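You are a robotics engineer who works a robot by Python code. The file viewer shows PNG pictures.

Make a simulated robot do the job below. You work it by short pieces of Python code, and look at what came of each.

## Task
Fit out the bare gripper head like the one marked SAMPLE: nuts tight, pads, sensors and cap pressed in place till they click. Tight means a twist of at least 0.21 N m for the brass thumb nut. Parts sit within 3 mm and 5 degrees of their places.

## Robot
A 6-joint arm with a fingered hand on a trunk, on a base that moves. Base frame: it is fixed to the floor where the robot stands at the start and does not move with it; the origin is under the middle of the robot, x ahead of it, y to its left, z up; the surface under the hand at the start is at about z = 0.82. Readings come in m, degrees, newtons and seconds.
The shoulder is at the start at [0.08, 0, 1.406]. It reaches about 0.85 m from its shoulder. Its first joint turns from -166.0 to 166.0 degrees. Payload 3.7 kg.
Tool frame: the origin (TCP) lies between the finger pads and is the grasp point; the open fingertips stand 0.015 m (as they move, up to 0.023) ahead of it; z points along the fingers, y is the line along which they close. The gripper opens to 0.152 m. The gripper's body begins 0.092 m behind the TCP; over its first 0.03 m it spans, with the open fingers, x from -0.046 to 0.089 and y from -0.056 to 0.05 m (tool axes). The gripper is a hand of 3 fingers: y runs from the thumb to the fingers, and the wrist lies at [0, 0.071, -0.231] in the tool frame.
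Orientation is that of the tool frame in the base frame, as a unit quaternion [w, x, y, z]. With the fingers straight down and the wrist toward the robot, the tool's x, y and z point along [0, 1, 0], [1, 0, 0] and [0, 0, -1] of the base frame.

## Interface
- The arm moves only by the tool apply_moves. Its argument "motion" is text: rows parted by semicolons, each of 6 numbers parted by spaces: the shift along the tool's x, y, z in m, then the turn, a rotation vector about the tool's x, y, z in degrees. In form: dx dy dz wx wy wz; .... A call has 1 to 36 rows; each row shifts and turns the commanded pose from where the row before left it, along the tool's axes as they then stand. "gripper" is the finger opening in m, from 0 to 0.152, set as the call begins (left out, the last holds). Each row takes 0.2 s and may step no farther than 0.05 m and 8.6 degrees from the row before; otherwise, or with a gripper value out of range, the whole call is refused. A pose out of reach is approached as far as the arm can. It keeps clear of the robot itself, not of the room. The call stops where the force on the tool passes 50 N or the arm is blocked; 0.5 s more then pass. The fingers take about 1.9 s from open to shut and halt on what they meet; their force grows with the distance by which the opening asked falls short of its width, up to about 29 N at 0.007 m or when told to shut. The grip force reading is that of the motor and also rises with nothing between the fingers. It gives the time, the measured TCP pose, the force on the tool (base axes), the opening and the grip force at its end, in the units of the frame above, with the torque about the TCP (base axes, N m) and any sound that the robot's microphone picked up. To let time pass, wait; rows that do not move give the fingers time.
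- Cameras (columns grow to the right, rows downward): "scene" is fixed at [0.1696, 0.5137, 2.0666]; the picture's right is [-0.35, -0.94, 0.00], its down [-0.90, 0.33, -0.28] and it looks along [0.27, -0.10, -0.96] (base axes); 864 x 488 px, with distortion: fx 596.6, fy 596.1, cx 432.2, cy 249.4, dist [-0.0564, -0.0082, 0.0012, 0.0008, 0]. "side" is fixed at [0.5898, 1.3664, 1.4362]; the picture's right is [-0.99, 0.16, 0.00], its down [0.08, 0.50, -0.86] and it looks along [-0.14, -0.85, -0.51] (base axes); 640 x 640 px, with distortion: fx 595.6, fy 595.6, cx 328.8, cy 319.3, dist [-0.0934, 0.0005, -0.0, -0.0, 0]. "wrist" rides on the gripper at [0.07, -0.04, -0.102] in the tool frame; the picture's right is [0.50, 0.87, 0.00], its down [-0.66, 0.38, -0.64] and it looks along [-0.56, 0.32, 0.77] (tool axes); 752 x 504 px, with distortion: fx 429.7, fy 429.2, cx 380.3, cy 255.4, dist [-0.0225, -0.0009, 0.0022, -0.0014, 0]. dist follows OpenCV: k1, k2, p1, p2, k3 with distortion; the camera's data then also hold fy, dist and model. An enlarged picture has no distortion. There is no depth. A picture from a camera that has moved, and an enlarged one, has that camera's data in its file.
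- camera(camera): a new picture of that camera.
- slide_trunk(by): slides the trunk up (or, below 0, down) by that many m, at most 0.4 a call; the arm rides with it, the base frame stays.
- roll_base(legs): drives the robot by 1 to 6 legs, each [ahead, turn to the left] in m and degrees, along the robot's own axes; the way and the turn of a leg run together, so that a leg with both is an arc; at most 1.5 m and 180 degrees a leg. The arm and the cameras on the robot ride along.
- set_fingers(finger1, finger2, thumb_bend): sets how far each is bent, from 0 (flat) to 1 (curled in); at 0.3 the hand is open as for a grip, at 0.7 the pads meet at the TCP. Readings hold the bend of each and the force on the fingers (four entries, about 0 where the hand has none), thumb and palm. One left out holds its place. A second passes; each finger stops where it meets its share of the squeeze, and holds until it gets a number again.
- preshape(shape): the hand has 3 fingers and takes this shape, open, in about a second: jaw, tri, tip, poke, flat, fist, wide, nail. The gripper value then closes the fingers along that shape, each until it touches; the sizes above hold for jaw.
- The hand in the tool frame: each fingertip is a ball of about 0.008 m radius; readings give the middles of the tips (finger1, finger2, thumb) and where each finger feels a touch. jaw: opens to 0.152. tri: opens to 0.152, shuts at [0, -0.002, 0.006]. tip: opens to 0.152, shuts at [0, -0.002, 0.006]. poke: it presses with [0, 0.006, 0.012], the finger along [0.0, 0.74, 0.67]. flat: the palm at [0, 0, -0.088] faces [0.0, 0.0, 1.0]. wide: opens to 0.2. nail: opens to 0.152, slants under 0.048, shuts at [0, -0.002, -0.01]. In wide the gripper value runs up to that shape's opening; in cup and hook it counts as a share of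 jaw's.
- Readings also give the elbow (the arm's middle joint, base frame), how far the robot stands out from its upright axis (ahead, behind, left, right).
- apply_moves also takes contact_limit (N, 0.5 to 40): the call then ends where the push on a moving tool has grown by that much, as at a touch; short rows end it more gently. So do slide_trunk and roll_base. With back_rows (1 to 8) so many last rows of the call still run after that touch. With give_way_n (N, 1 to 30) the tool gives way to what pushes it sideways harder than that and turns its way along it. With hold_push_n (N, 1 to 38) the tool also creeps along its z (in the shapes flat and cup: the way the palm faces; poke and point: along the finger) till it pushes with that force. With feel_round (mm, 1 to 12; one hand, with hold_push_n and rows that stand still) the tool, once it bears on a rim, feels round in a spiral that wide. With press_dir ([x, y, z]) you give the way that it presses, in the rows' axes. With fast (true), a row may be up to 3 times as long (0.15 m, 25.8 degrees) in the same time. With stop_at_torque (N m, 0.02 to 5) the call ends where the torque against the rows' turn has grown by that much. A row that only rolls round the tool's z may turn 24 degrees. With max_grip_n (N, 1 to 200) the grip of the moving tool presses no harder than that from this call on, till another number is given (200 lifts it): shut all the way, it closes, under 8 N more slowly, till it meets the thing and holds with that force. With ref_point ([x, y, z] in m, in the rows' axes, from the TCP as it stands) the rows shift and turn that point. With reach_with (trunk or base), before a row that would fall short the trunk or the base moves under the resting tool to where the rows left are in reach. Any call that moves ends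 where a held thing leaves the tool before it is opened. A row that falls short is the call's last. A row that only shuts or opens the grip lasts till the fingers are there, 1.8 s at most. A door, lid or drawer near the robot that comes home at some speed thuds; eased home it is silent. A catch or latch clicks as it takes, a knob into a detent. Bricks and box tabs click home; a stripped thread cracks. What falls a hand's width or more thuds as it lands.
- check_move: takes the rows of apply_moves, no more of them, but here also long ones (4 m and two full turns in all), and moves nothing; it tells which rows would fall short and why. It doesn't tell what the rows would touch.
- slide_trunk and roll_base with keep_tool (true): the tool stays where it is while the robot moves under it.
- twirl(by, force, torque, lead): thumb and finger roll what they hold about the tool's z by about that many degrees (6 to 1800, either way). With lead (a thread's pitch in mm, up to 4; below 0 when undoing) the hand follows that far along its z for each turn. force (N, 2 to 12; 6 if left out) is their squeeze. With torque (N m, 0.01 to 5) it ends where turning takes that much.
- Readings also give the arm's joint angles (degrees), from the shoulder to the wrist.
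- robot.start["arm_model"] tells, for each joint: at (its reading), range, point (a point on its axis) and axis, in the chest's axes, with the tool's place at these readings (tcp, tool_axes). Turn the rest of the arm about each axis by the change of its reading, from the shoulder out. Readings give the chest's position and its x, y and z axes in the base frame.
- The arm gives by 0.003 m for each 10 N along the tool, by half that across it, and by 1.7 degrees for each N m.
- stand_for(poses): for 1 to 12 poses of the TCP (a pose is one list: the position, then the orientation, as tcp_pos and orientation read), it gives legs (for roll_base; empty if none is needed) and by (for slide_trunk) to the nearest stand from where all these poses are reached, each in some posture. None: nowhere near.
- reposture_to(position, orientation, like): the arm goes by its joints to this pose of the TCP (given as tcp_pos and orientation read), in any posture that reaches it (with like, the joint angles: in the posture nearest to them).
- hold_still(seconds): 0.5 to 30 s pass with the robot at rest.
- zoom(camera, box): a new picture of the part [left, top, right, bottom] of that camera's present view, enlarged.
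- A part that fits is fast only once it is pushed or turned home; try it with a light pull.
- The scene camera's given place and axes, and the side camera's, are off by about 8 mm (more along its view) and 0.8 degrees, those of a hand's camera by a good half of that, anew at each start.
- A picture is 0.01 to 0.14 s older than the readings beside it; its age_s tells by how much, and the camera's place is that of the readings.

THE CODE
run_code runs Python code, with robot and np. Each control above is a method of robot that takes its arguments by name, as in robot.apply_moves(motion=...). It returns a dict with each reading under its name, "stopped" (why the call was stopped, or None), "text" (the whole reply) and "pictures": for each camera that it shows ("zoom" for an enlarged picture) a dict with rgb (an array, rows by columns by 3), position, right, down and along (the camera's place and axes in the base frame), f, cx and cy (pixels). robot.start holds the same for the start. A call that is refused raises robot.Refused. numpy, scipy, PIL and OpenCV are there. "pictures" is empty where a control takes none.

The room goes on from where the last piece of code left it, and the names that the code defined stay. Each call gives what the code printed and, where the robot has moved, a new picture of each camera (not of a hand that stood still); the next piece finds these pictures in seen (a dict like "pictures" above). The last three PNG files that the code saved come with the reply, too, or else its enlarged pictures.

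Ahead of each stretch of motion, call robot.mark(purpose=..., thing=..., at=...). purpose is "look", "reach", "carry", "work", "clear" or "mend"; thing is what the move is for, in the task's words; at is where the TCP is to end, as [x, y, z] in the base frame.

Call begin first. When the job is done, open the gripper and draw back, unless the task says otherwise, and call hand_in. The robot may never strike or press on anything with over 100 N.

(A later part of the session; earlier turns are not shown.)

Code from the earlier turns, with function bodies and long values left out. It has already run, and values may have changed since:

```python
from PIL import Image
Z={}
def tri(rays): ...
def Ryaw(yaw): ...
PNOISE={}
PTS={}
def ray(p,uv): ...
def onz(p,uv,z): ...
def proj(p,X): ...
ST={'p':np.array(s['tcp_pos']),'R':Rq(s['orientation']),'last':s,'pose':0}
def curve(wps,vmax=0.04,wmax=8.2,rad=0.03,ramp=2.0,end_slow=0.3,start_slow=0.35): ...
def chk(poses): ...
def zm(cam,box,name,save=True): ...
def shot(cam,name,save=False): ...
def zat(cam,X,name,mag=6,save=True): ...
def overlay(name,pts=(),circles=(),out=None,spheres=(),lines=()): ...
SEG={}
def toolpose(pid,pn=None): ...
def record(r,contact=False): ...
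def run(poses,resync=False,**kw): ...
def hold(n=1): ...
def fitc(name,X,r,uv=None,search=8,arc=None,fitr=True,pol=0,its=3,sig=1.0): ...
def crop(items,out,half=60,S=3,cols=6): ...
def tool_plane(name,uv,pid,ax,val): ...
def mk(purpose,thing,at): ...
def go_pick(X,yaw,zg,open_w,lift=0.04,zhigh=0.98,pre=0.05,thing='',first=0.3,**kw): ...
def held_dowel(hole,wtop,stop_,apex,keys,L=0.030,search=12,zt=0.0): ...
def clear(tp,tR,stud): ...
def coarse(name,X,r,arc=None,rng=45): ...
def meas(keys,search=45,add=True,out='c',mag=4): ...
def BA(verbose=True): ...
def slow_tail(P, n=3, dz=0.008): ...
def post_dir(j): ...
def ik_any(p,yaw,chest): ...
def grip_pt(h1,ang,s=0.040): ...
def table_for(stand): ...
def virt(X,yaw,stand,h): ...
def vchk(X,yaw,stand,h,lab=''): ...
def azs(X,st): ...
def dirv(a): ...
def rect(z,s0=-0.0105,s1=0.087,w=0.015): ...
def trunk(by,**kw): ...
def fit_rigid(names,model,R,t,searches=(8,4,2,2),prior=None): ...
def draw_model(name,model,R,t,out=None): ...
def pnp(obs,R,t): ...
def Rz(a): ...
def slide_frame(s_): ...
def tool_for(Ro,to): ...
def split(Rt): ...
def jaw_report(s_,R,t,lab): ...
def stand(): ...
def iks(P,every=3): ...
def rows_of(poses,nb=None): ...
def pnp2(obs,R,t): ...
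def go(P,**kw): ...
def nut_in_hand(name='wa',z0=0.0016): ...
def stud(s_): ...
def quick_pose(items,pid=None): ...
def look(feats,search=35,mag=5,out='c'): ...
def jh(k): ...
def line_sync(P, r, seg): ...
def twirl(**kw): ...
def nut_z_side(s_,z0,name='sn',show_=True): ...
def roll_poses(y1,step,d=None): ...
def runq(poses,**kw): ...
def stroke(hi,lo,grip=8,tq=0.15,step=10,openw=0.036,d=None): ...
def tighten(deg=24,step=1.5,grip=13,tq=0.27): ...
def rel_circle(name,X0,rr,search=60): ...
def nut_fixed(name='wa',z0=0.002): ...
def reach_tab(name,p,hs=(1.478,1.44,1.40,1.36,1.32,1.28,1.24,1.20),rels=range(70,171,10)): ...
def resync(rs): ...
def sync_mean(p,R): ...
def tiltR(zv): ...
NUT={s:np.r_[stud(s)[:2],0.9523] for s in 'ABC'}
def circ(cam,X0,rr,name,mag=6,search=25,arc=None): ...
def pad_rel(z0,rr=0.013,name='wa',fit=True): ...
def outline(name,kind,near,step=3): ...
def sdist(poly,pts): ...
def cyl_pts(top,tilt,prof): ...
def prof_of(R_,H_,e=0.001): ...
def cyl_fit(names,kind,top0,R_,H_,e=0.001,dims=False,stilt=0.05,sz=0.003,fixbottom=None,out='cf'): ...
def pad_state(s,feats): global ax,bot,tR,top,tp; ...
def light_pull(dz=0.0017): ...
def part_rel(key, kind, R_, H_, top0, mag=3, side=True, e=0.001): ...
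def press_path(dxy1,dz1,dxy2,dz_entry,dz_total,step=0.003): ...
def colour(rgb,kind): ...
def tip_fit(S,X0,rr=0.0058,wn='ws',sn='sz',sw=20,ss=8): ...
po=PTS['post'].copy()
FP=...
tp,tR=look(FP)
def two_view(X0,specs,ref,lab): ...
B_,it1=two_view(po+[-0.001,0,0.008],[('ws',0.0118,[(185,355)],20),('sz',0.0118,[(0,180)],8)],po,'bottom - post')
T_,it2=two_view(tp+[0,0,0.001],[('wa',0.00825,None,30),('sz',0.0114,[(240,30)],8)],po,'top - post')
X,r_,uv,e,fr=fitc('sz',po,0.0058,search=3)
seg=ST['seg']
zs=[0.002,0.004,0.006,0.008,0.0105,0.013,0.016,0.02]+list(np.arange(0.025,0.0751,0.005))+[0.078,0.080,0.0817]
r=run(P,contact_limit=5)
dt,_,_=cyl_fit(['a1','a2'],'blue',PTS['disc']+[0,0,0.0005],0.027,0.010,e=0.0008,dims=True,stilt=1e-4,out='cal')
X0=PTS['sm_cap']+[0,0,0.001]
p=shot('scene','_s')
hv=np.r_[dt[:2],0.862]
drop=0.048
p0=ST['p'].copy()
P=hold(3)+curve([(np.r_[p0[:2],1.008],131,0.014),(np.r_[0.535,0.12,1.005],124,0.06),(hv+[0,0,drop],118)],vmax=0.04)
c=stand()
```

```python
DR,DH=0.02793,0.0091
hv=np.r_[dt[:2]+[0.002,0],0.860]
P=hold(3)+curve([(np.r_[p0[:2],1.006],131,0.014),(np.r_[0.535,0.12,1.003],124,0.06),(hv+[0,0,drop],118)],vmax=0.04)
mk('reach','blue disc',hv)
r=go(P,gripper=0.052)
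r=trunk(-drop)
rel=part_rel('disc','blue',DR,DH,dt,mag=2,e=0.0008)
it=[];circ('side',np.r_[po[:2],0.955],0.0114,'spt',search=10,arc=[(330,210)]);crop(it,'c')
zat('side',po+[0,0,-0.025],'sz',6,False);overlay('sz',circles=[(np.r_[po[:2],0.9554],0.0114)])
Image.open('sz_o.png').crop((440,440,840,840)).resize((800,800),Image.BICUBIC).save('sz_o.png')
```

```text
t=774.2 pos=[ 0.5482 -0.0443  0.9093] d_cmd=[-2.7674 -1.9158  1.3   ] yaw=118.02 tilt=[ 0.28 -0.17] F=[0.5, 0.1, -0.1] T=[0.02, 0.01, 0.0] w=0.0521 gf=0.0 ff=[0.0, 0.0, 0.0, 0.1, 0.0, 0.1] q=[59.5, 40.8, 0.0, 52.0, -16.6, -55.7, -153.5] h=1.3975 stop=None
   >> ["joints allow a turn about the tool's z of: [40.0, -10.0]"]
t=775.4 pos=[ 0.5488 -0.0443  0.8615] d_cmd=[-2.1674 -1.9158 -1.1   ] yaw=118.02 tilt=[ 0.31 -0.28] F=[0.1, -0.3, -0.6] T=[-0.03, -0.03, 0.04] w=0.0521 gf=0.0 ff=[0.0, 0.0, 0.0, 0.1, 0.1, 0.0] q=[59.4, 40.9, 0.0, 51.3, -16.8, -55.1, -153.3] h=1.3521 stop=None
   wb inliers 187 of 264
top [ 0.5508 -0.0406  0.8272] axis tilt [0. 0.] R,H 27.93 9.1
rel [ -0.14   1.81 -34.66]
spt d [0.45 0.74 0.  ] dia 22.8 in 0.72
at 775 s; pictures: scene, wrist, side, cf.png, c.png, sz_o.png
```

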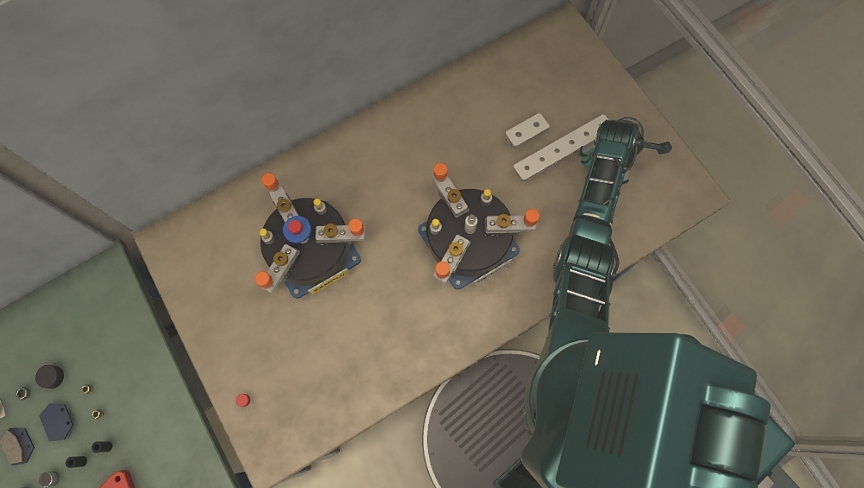

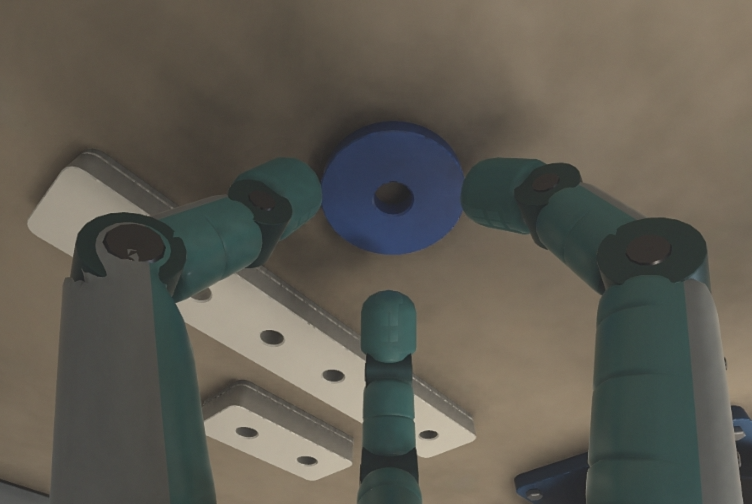

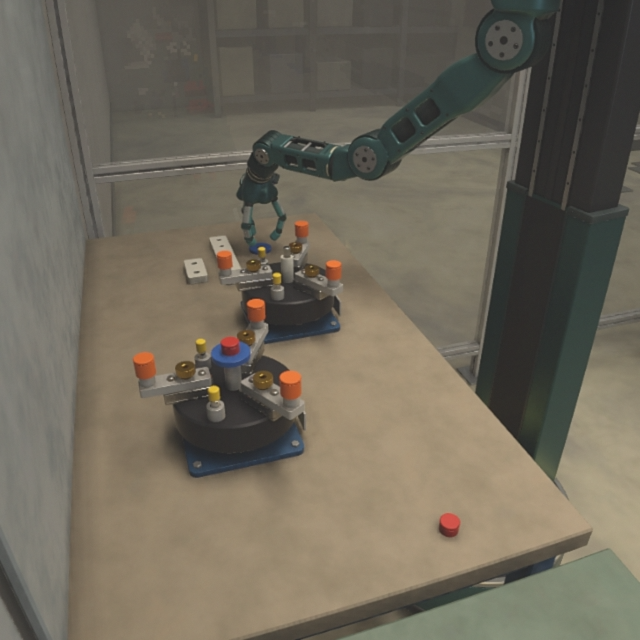

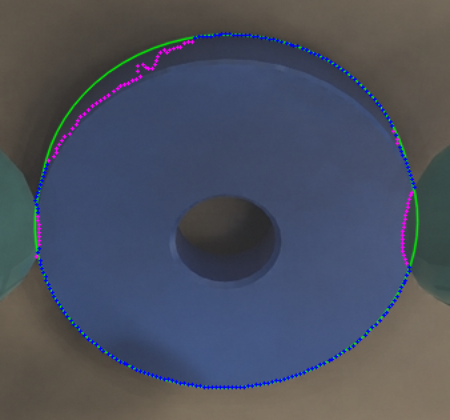

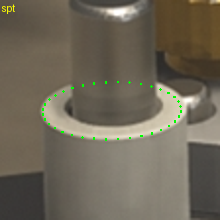

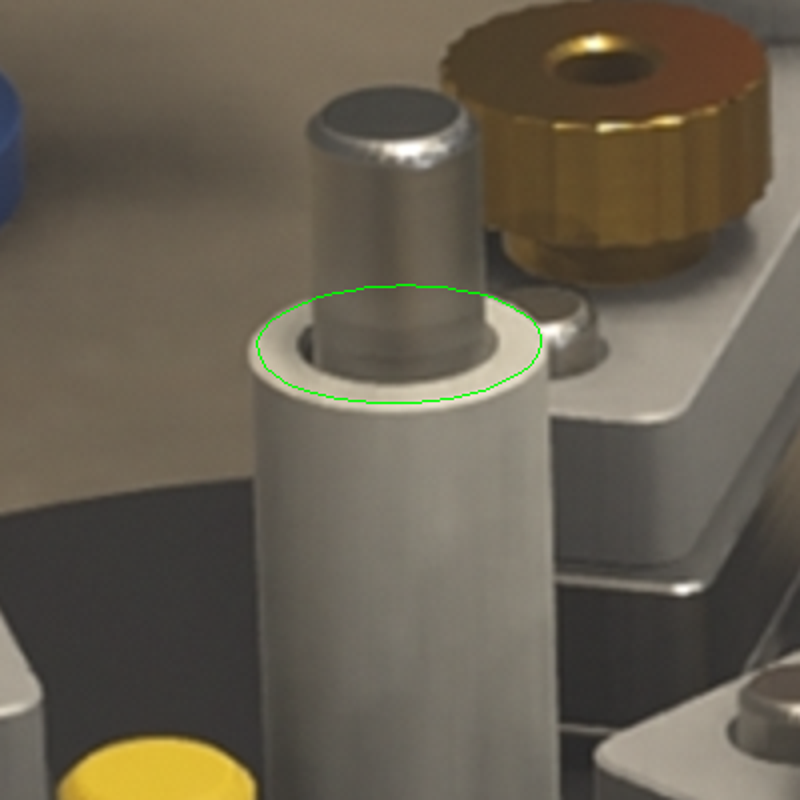

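```python
seg=ST['seg'];p0=ST['p'].copy()
zs=[0.003,0.007,0.012,0.017,0.021,0.0235,0.025,0.026,0.027,0.028,0.029]
P=[(p0+np.r_[np.array([-0.0003,0.0015])*min(1,z/0.012),-z],ST['yaw']) for z in zs]
r=go(P,gripper=0.070,contact_limit=2.5)
print(r['fingertips'])
if r['stopped']:
    SEG[seg]=np.array([-0.0022,-0.0015,0.0]);line_sync(P,r,seg);record(r);SEG[seg]=np.zeros(3)
rel=part_rel('disc','blue',DR,DH,np.r_[ST['p'][:2],0.8284],mag=2,e=0.0008)
zat('side',dt,'sz',6)
```

```text
t=778.2 pos=[ 0.5476 -0.0423  0.8361] d_cmd=[-3.0674 -1.4158  2.5   ] yaw=118.02 tilt=[ 0.28 -0.17] F=[-0.3, 0.2, 0.1] T=[0.02, 0.01, 0.01] w=0.0702 gf=0.1 ff=[0.5, 0.1, 0.1, 0.0, 0.0, 0.1] q=[59.3, 41.6, 0.0, 44.2, -18.4, -49.1, -150.7] h=1.3521 stop=stopped in row 11: the force on the tool changed by as much as was asked; the commanded pose now lies on the row's line, as far along as the tool got
   >> ['touch: [[0.0366, 0.0236, 0.0158], -, -]', "joints allow a turn about the tool's z of: [30.0, -10.0]", "stopped in row 11: the force on the tool changed by as much as was asked; the commanded pose now lies on the row's line, as far along as the tool got"]
[[0.0385, 0.0212, 0.0058], [-0.0371, 0.0218, 0.0065], [0.0004, -0.0426, 0.005]]
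   wb inliers 226 of 305
top [ 0.5516 -0.0411  0.8281] axis tilt [-0.  0.] R,H 27.93 9.1
rel [ 0.91 -0.2  -7.99]
at 778 s; pictures: scene, wrist, side, cf.png, sz.png
```

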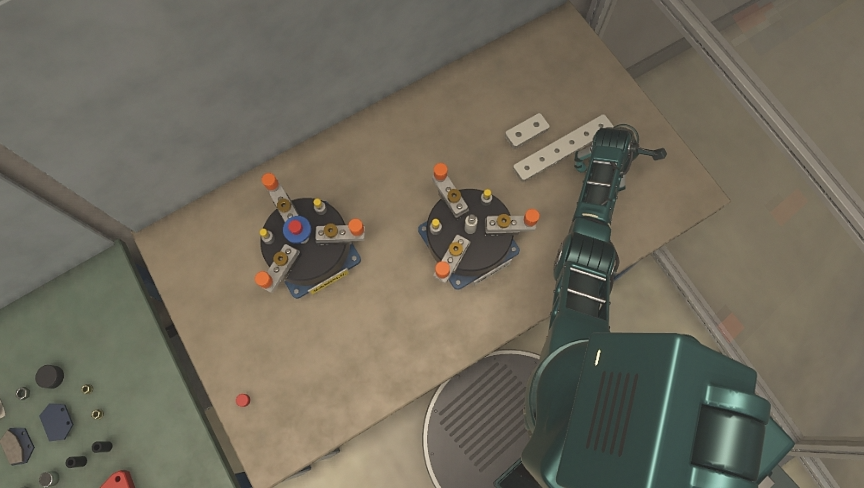

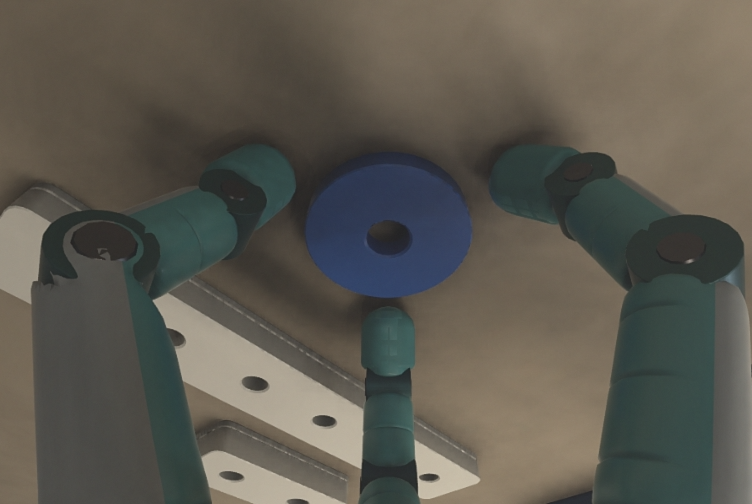

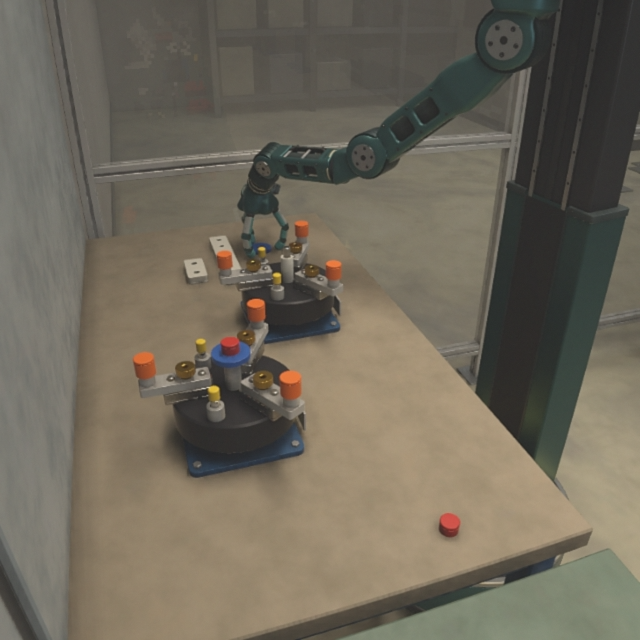

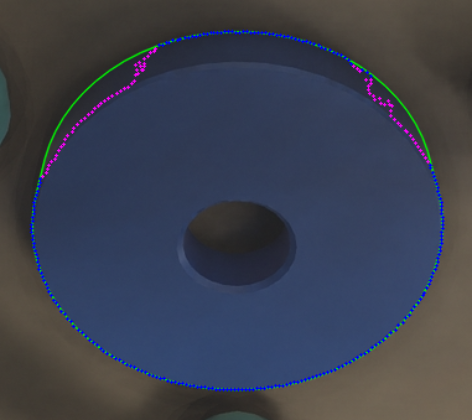

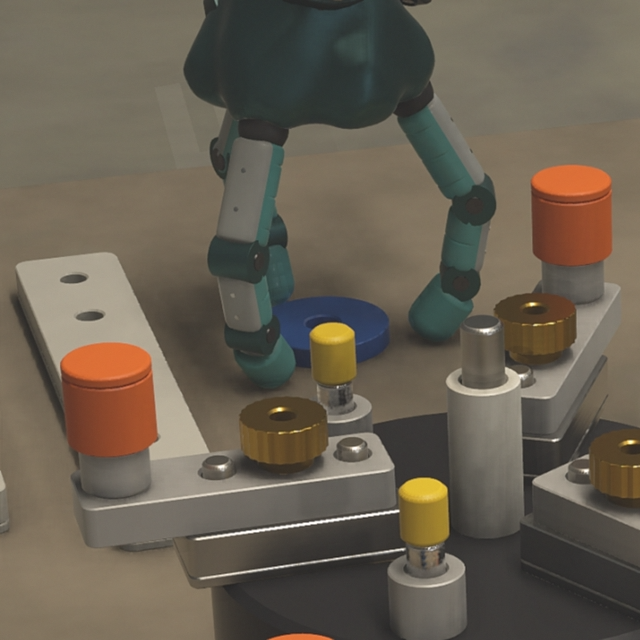

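```python
p0=ST['p'].copy()
P=[(p0+np.array([0.0008,-0.0002,-0.0012]),ST['yaw']),(p0+np.array([0.0008,-0.0002,-0.0024]),ST['yaw'])]
r=run(P);print(r['fingertips'])
r=run(hold(5),gripper=0.0,max_grip_n=9);print(r['fingertips'])
zat('side',dt,'sz',6);zm('wrist',[265,130,515,298],'wb')
```

```text
t=778.9 pos=[ 0.5481 -0.0424  0.8357] d_cmd=[-3.3674 -1.3158  2.    ] yaw=118.02 tilt=[ 0.17 -0.19] F=[-0.9, 0.9, 6.0] T=[0.11, 0.18, -0.05] w=0.0704 gf=0.1 ff=[4.3, 1.7, 0.0, 0.1, 0.1, 0.0] q=[59.3, 42.3, 0.0, 42.5, -18.7, -48.4, -150.4] h=1.3533 stop=None
   >> ['touch: [[0.0386, 0.0227, 0.0152], [-0.0369, 0.0227, 0.0145], -]', "joints allow a turn about the tool's z of: [20.0, -10.0]"]
[[0.0385, 0.0212, 0.0058], [-0.0366, 0.0221, 0.0066], [0.0004, -0.0426, 0.005]]
t=780.8 pos=[ 0.5496 -0.0426  0.8349] d_cmd=[-1.8674 -1.5158  1.2   ] yaw=118.02 tilt=[-0.08 -0.14] F=[-2.1, 1.0, 5.2] T=[0.05, 0.18, -0.01] w=0.0496 gf=9.1 ff=[11.5, 7.8, 0.1, 0.0, 7.1, 0.0] q=[59.3, 42.4, 0.0, 42.4, -18.8, -48.3, -150.4] h=1.3531 stop=None
   >> ['mean force: [-1.48, 1.01, 6.15]', 'touch: [[0.0312, 0.0186, 0.0094], [-0.0242, 0.0151, 0.0069], [0.0006, -0.0209, 0.0063]]', "joints allow a turn about the tool's z of: [20.0, -10.0]"]
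[[0.0346, 0.0199, 0.0063], [-0.0287, 0.0169, 0.0045], [-0.0003, -0.0269, 0.0067]]
at 781 s; pictures: scene, wrist, side, sz.png, wb.png
```

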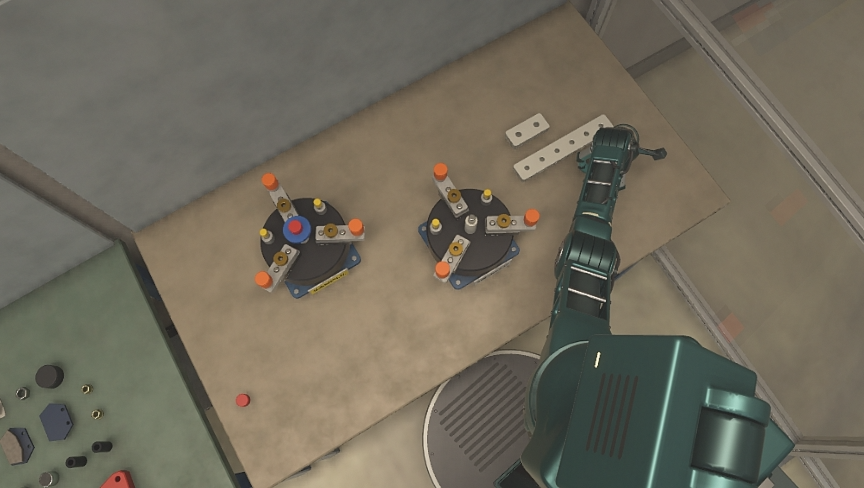

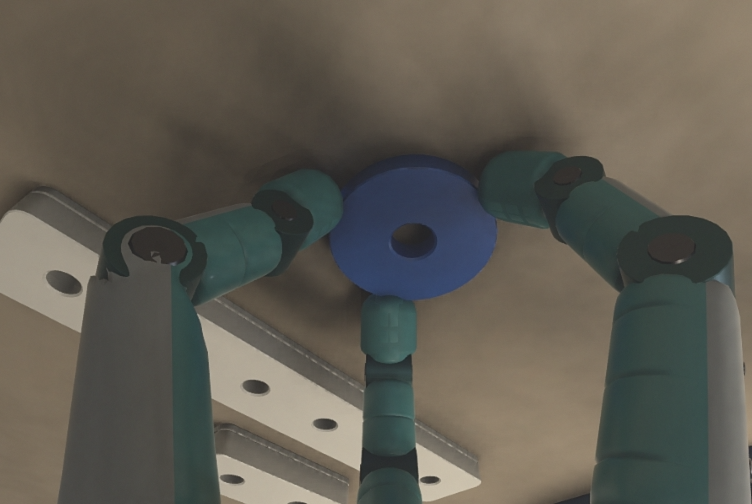

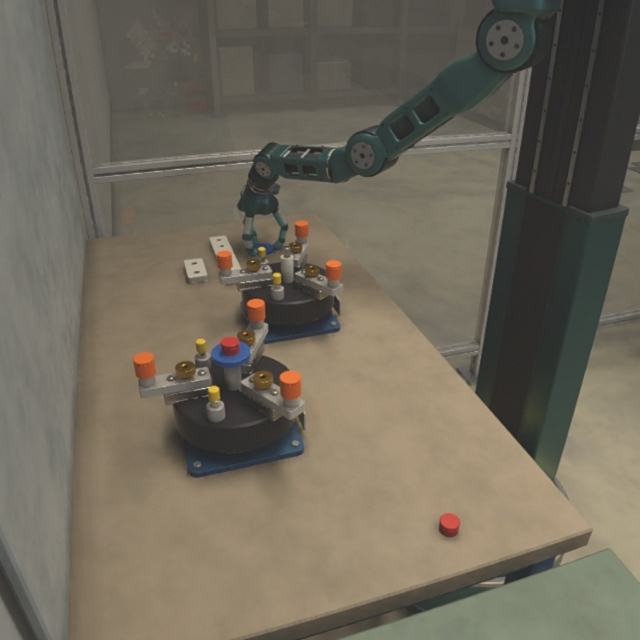

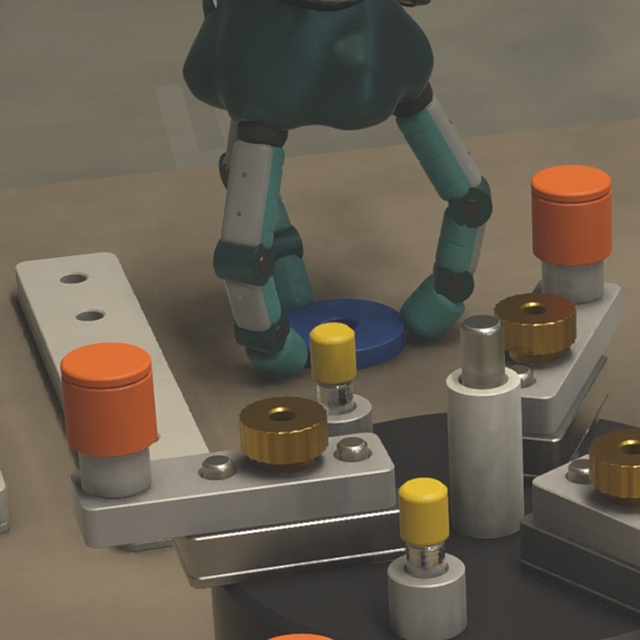

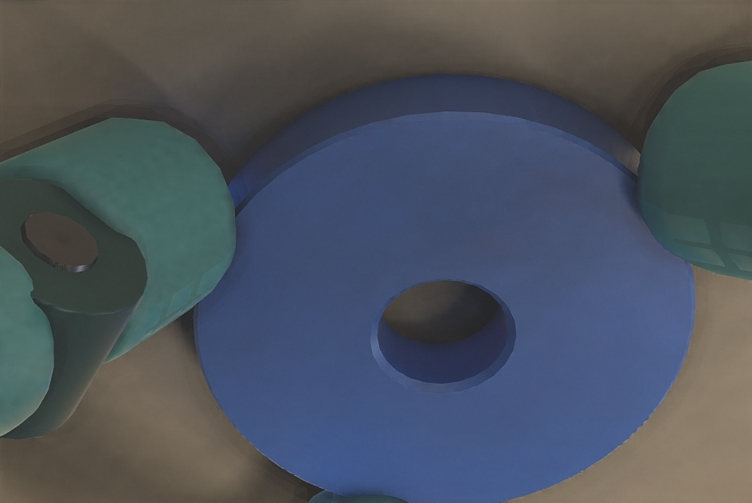

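```python
p0=ST['p'].copy()
mk('carry','blue disc',np.r_[po[:2],0.97])
P=[(p0+[0,0,z],ST['yaw']) for z in (0.002,0.005,0.009,0.013)]
r=run(P);print(r['fingertips'])
def disc_state(X0,side=True):
    PNOISE[ST['pose']]=np.r_[np.array(ST['last']['tcp_pos'])-ST['p'],0,0,0]
    tp,tR=toolpose(ST['pose'])
    zm('wrist',[265,130,535,311],'wb',False);zat('side',tp+X0,'sz',6,False)
    top,ax,bot=cyl_fit(['wb','sz'] if side else ['wb'],'blue',tp+X0,DR,DH,e=0.0008,sz=0.002)
    print('top-tcp',((top-tp)*1000).round(2),'tool',(tR.T@(top-tp)*1000).round(2));return top-tp,ax
rel,ax=disc_state(Ryaw(118)@np.array([0.004,0.0075,0.007]))
```

```text
t=781.9 pos=[ 0.5503 -0.0435  0.8466] d_cmd=[-1.1674 -2.4158 -0.1   ] yaw=118.02 tilt=[ 0.28 -0.17] F=[1.1, -0.5, -0.4] T=[0.01, -0.03, -0.03] w=0.0496 gf=9.2 ff=[7.6, 7.2, 0.1, 0.1, 7.4, 0.0] q=[59.3, 41.2, 0.0, 47.2, -17.7, -51.5, -151.8] h=1.3522 stop=None
   >> ['touch: [[0.0284, 0.017, 0.006], [-0.0239, 0.0148, 0.0057], [0.0011, -0.0212, 0.0058]]', "joints allow a turn about the tool's z of: [30.0, -10.0]"]
[[0.0346, 0.0199, 0.0063], [-0.0287, 0.0169, 0.0045], [-0.0003, -0.0269, 0.0067]]
   wb inliers 290 of 389
   sz inliers 52 of 96
top [ 0.5444 -0.039   0.8394] axis tilt [-0.58  0.13] R,H 27.93 9.1
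top-tcp [-5.89  4.54 -7.2 ] tool [3.07 6.78 7.2 ]
at 782 s; pictures: scene, wrist, side, cf.png
```

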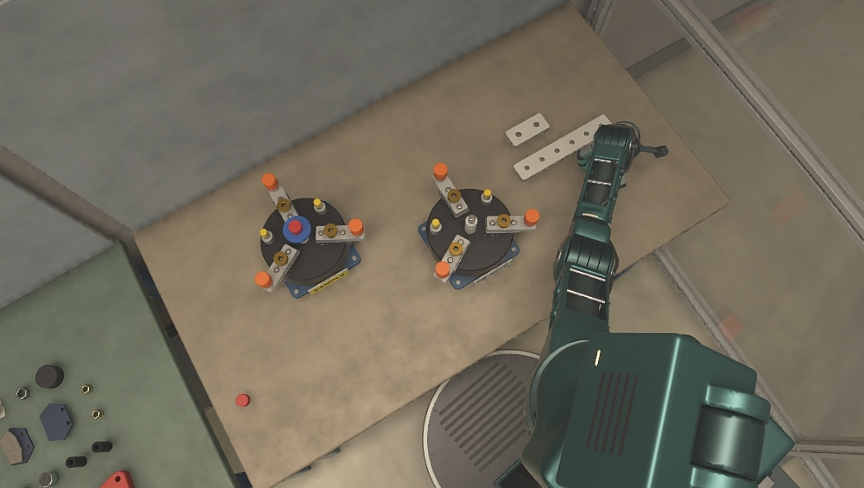

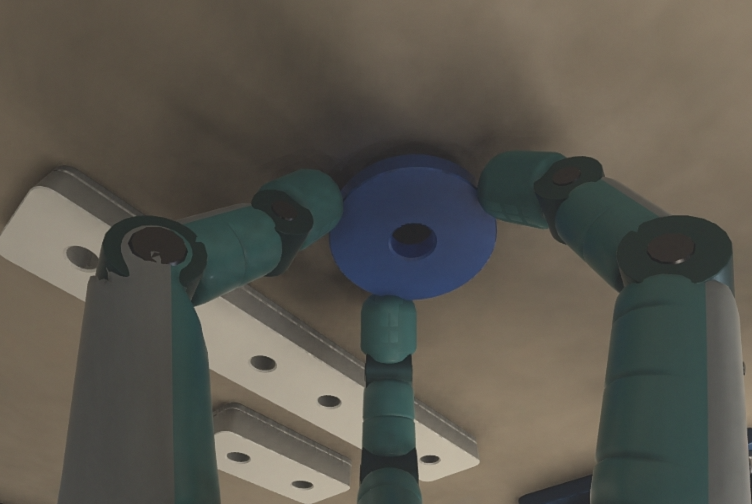

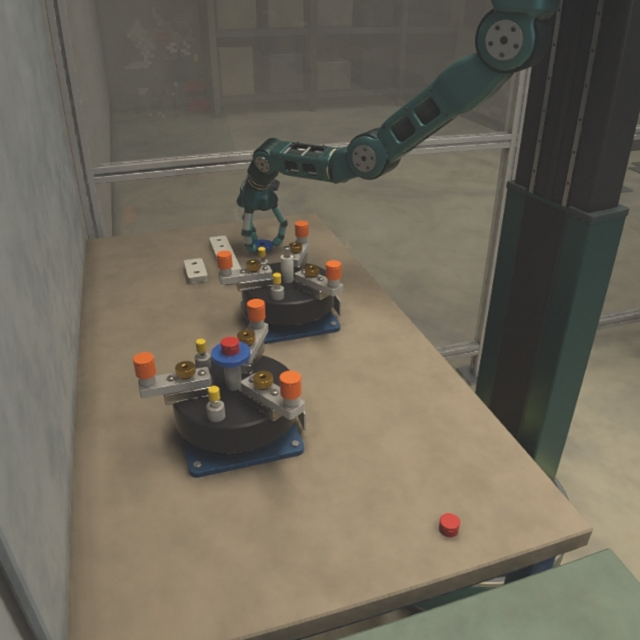

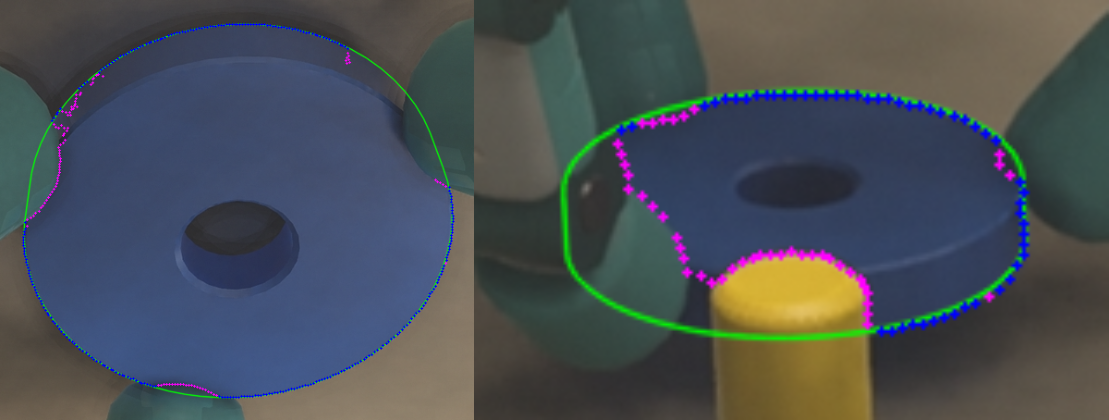

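```python
def hole_uv(name):
    zm('wrist',[350,197,476,281],name,False);tp,tR=toolpose(ST['pose']);X0=tp+tR@np.array([0.0031,0.0068,0.0072])
    uv=coarse(name,X0,0.0083,None,30);X,r_,uv,e,fr=fitc(name,X0,0.0083,uv=uv,search=3);print((tR.T@(X-tp)*1000).round(2),round(r_*2000,2),fr,uv);return X,r_
hole_uv('h0');rr=robot.hold_still(seconds=2.5);X,r_=hole_uv('h1');print(rr['finger forces'],rr['mean force'])
crop([('h1',X,r_,'hole')],'c')
INH=np.array([0.0031,0.0068,0.0072]);ye=138
off=Ryaw(ye)@INH
hv=po+[0,0,0.0091+0.008]-off+[0.0018,-0.0007,-0.0005];print(hv);p0=ST['p'].copy()
P=slow_tail(curve([(np.r_[p0[0],p0[1]+0.01,0.91],119,0.04),(np.r_[0.555,0.10,1.005],127,0.05),(np.r_[0.535,0.22,1.010],135,0.04),(np.r_[hv[:2],1.009],ye,0.008),(hv,ye)],vmax=0.028),n=3,dz=0.005)
print(len(P));chk(P);iks(P,2)
```

```text
[3.03 6.76 7.2 ] 16.32 0.9166666666666666 [372.2774 272.6077]
[3.04 6.76 7.2 ] 16.32 0.9083333333333333 [372.2915 272.6001]
[7.7, 7.2, 0.0, 0.0, 7.4, 0.1] [0.06, -0.29, -0.3]
[0.5172 0.3028 0.9986]
21
21 rows; every row is in reach
fingertips at the last pose, as now bent (base frame): [[0.479, 0.29, 0.991], [0.524, 0.335, 0.993], [0.537, 0.283, 0.992]]
[ 0.5515 -0.0396  0.8561] 118.1 [  58.9   40.8    0.    50.2  -17.2  -54.4 -152.6] 0.0
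[ 0.5516 -0.029   0.9001] 119.0 [  58.    38.9    0.    63.4  -15.3  -65.3 -156.3] 0.0
[0.5525 0.0084 0.9386] 121.4 [  54.8   35.8    0.    77.9  -14.8  -76.5 -158.6] 0.0
[0.5537 0.0524 0.9705] 124.1 [  50.7   33.7    0.    89.3  -15.4  -85.8 -159.8] 0.0
[0.5529 0.0994 0.9973] 127.0 [  45.9   32.2    0.    98.9  -16.5  -94.  -160.5] 0.0
[0.5463 0.1521 1.0072] 130.5 [  40.1   29.2    0.   107.4  -18.1  -99.7 -160.6] 0.0
[0.5372 0.2056 1.0092] 133.9 [  33.6   26.     0.   114.3  -20.3 -103.9 -159.9] 0.0
[0.5266 0.2589 1.0095] 136.4 [  26.    23.3    0.   119.6  -23.7 -107.4 -157.8] 0.0
[0.5173 0.302  1.0066] 138.0 [  19.3   21.3    0.   122.4  -27.  -109.5 -155.3] 0.0
[0.5172 0.3028 1.0013] 138.0 [  19.1   20.6    0.   122.   -26.9 -108.6 -154.7] 0.0
[0.5172 0.3028 0.9986] 138.0 [  19.1   20.3    0.   121.8  -26.8 -108.1 -154.4] 0.0
at 784 s; pictures: scene, wrist, side, c.png
```

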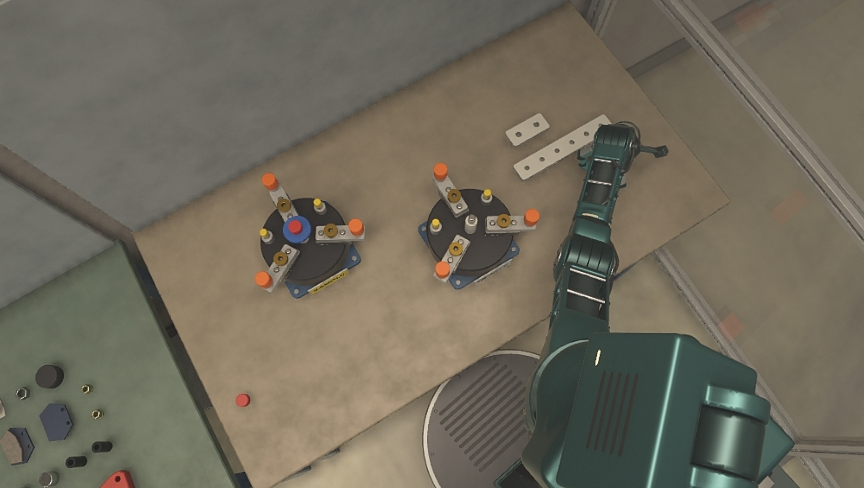

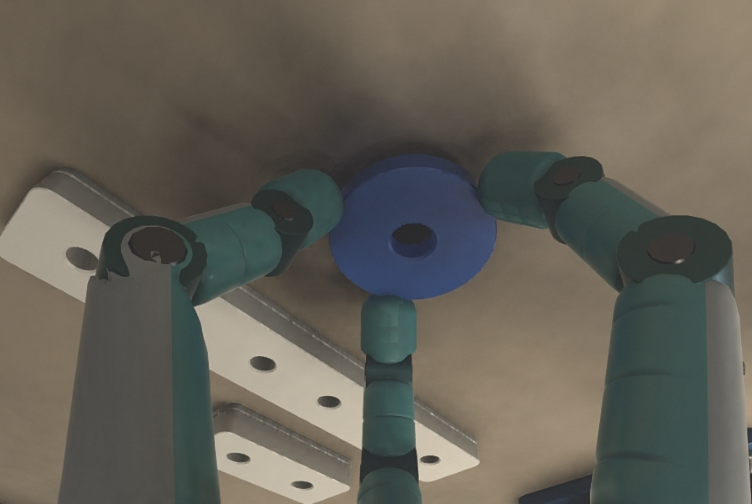

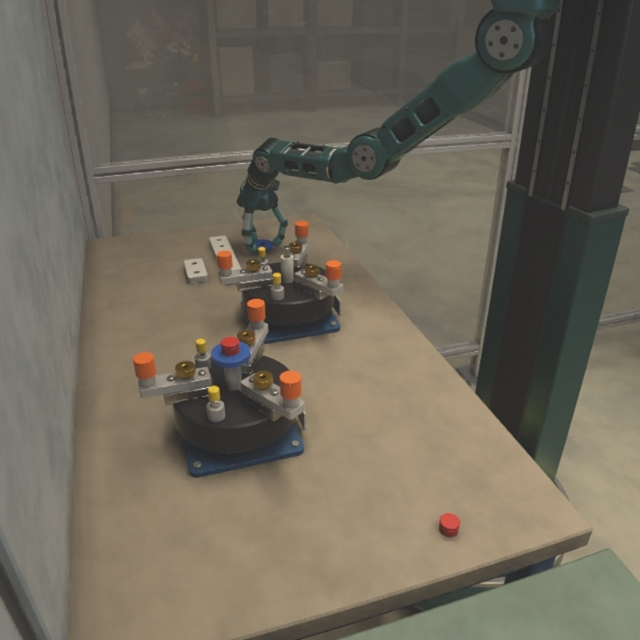

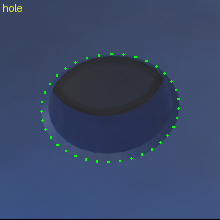

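```python
r=go(P)
PNOISE[ST['pose']]=np.r_[np.array(r['tcp_pos'])-ST['p'],0,0,0]
for f in FP+[('nutB',NUT['B']),('S1',PTS['S1']),('nutC',NUT['C'])]: print(f[0],proj(dict(Z['wr1'],pose=ST['pose']),f[1]))
zat('side',po+[0,0,0.005],'sz',6)
```

```text
t=789.1 pos=[0.5168 0.3014 0.9983] d_cmd=[-0.3733 -1.3695 -0.3119] yaw=137.39 tilt=[ 0.05 -0.1 ] F=[-0.3, 0.1, 0.0] T=[0.01, 0.03, 0.01] w=0.0489 gf=8.6 ff=[8.2, 7.3, 0.0, 0.1, 7.2, 0.1] q=[19.4, 20.1, 0.0, 121.8, -27.0, -108.0, -154.2] h=1.3522 stop=None
   >> ['touch: [[0.0289, 0.0163, 0.0063], [-0.0241, 0.015, 0.0062], [0.0005, -0.0207, 0.005]]', "joints allow a turn about the tool's z of: [20.0, -20.0]"]
nutA [270.5781 233.4217]
Ain [319.6393 196.3898]
Cin [479.3571 216.8524]
Bin [431.9592  61.4562]
nutB [452.7853   5.4076]
S1 [270.0945  49.1357]
nutC [517.9749 262.757 ]
at 789 s; pictures: scene, wrist, side, sz.png
```

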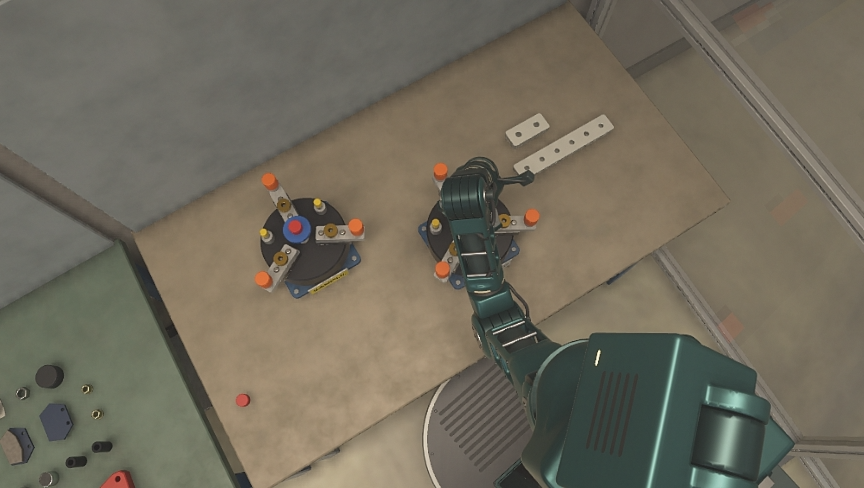

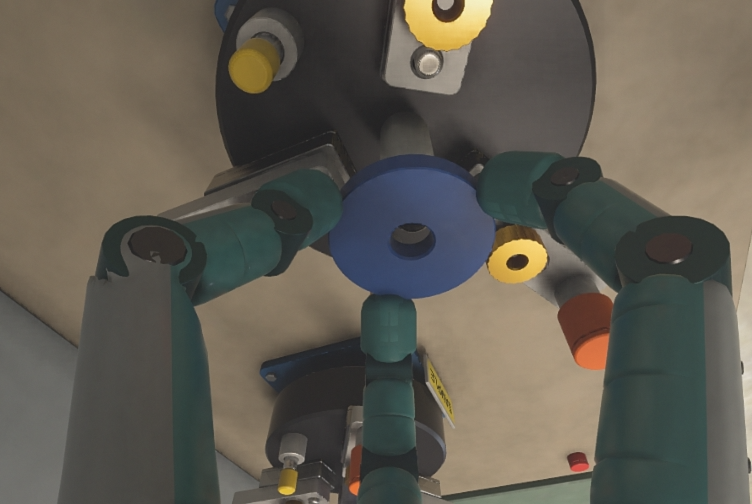

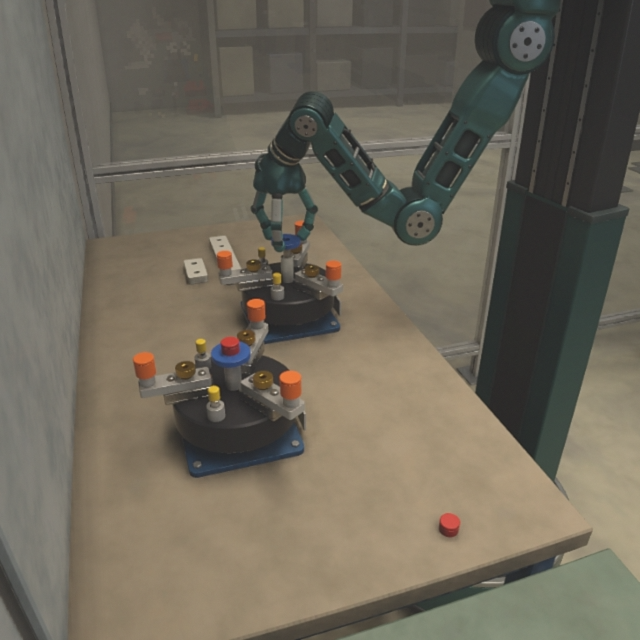

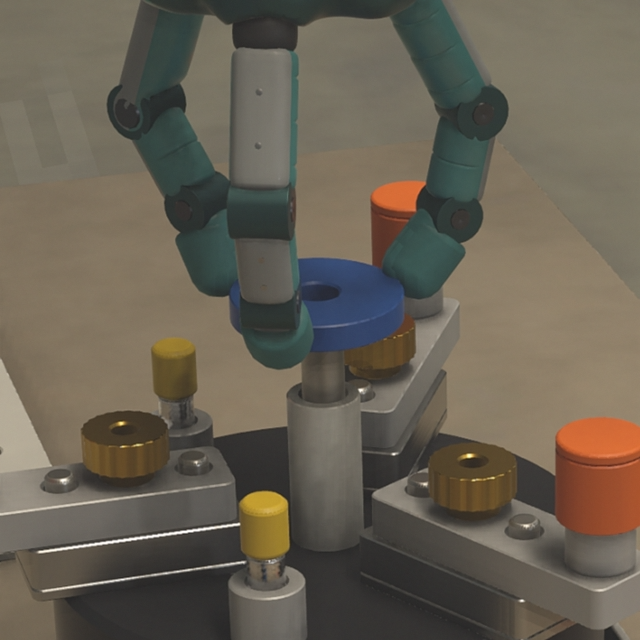

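```python
FD=[('nutC',NUT['C'],0.00513,None,0.3),('Bin',jh('B_in'),0.00628,None,0.3),('sp0',np.r_[po[:2],0.9034],0.012,[(190,350)],0.5)]
tp,tR=look(FD);print(tp,np.degrees(tR[:2,2]))
zm('wrist',[265,130,535,311],'wb',False)
top,ax,bot=cyl_fit(['wb','sz'],'blue',tp+tR@INH,DR,DH,e=0.0008,sz=0.002)
print('top-tcp tool',(tR.T@(top-tp)*1000).round(2),'bottom-post',((bot-po)*1000).round(2))
zm('wrist',[350,197,476,281],'wa',False)
T_,it2=two_view(top,[('wa',0.0082,None,20),('sz',0.0082,[(270,120)],5)],po,'hole - post')
crop(it2,'c2')
```

```text
nutC d [ 0.3  -0.46  0.  ] dia 10.35 in 1.0
Bin d [ 1.95 -0.2   0.  ] dia 12.59 in 1.0
sp0 d [ 0.94 -0.31  0.  ] dia 24.0 in 0.91
dev [-1.37 -1.28 -0.31] [-0.06  0.   -0.55] res [-0.6  0.1  1.9 -0.6  0.   0.5]
[0.5158 0.3015 0.9983] [-0.0044 -0.0567]
   wb inliers 269 of 401
   sz inliers 81 of 112
top [0.5091 0.3039 0.9907] axis tilt [-0.74  0.49] R,H 27.93 9.1
top-tcp tool [2.8  6.56 7.63] bottom-post [ 0.95 -1.94  6.76]
   wa [ 0.86 -1.85 15.86] 16.28 0.95
   sz [ 2.32  0.38 15.86] 16.4 0.72
hole - post [ 1.55 -1.31 15.12] [0.0006 0.0006]
at 789 s; pictures: c.png, cf.png, c2.png
```

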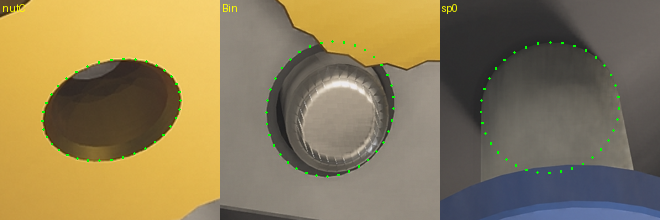

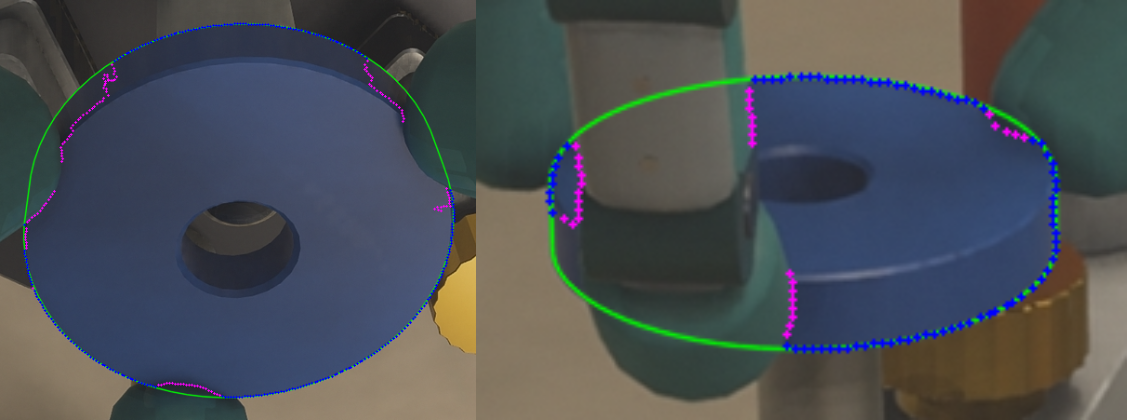

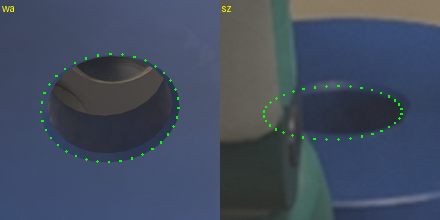

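```python
X,r_,uv,e,fr=fitc('wa',po,0.00573,search=14,arc=[(50,130)],fitr=False);print((X-po)*1000,fr)
overlay('wa',circles=[(po,0.00573),(po-[0,0,0.0012],0.007)])
Image.open('wa_o.png').crop((400,200,1100,800)).save('wa_o.png')
```

```text
[-0.6079  0.6093  0.    ] 0.8260869565217391
at 789 s; pictures: wa_o.png
```

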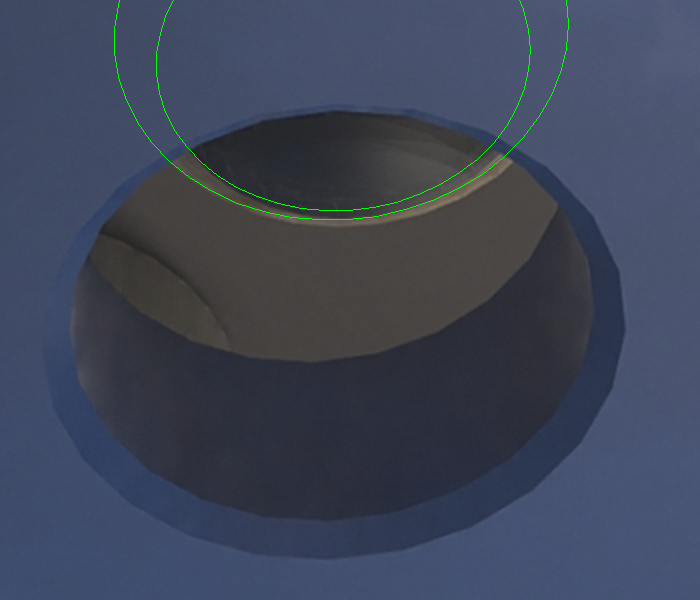

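```python
INH=tR.T@(top-tp)
seg=ST['seg']
P=press_path([-0.0013,0.0019],0.0045,[0,0],0.009,0.0266,step=0.0028)
mk('carry','blue disc',np.r_[ST['p'][:2]+[-0.0013,0.0019],0.972])
r=run(P,contact_limit=3.5)
if r['stopped']: line_sync(P,r,seg);record(r)
PNOISE[ST['pose']]=np.r_[np.array(r['tcp_pos'])-ST['p'],0,0,0];tp,tR=toolpose(ST['pose'])
zat('side',po+[0,0,-0.01],'sz',6)
top,ax,bot=cyl_fit(['sz'],'blue',np.r_[po[:2],(tp+tR@INH)[2]],DR,DH,e=0.0008,sz=0.001,stilt=0.01)
print(tp,((bot-po)*1000).round(2))
```

```text
t=791.8 pos=[0.5155 0.3038 0.9719] d_cmd=[-0.3733 -0.8695 -0.1119] yaw=137.39 tilt=[ 0.05 -0.1 ] F=[-0.4, 0.3, 1.8] T=[0.01, 0.02, 0.0] w=0.0481 gf=8.9 ff=[8.9, 8.1, 0.0, 0.1, 7.3, 0.0] q=[19.1, 17.0, 0.0, 119.5, -26.5, -103.2, -151.5] h=1.3519 stop=None
   >> ['touch: [[0.0288, 0.0164, 0.0055], [-0.0243, 0.0157, 0.005], [0.0011, -0.0217, 0.0054]]', "joints allow a turn about the tool's z of: [30.0, -20.0]"]
   sz inliers 66 of 98
top [0.5086 0.3044 0.964 ] axis tilt [ 0.02 -0.05] R,H 27.93 9.1
[0.5155 0.3038 0.9719] [  0.37  -1.35 -19.93]
at 792 s; pictures: scene, wrist, side, sz.png, cf.png
```

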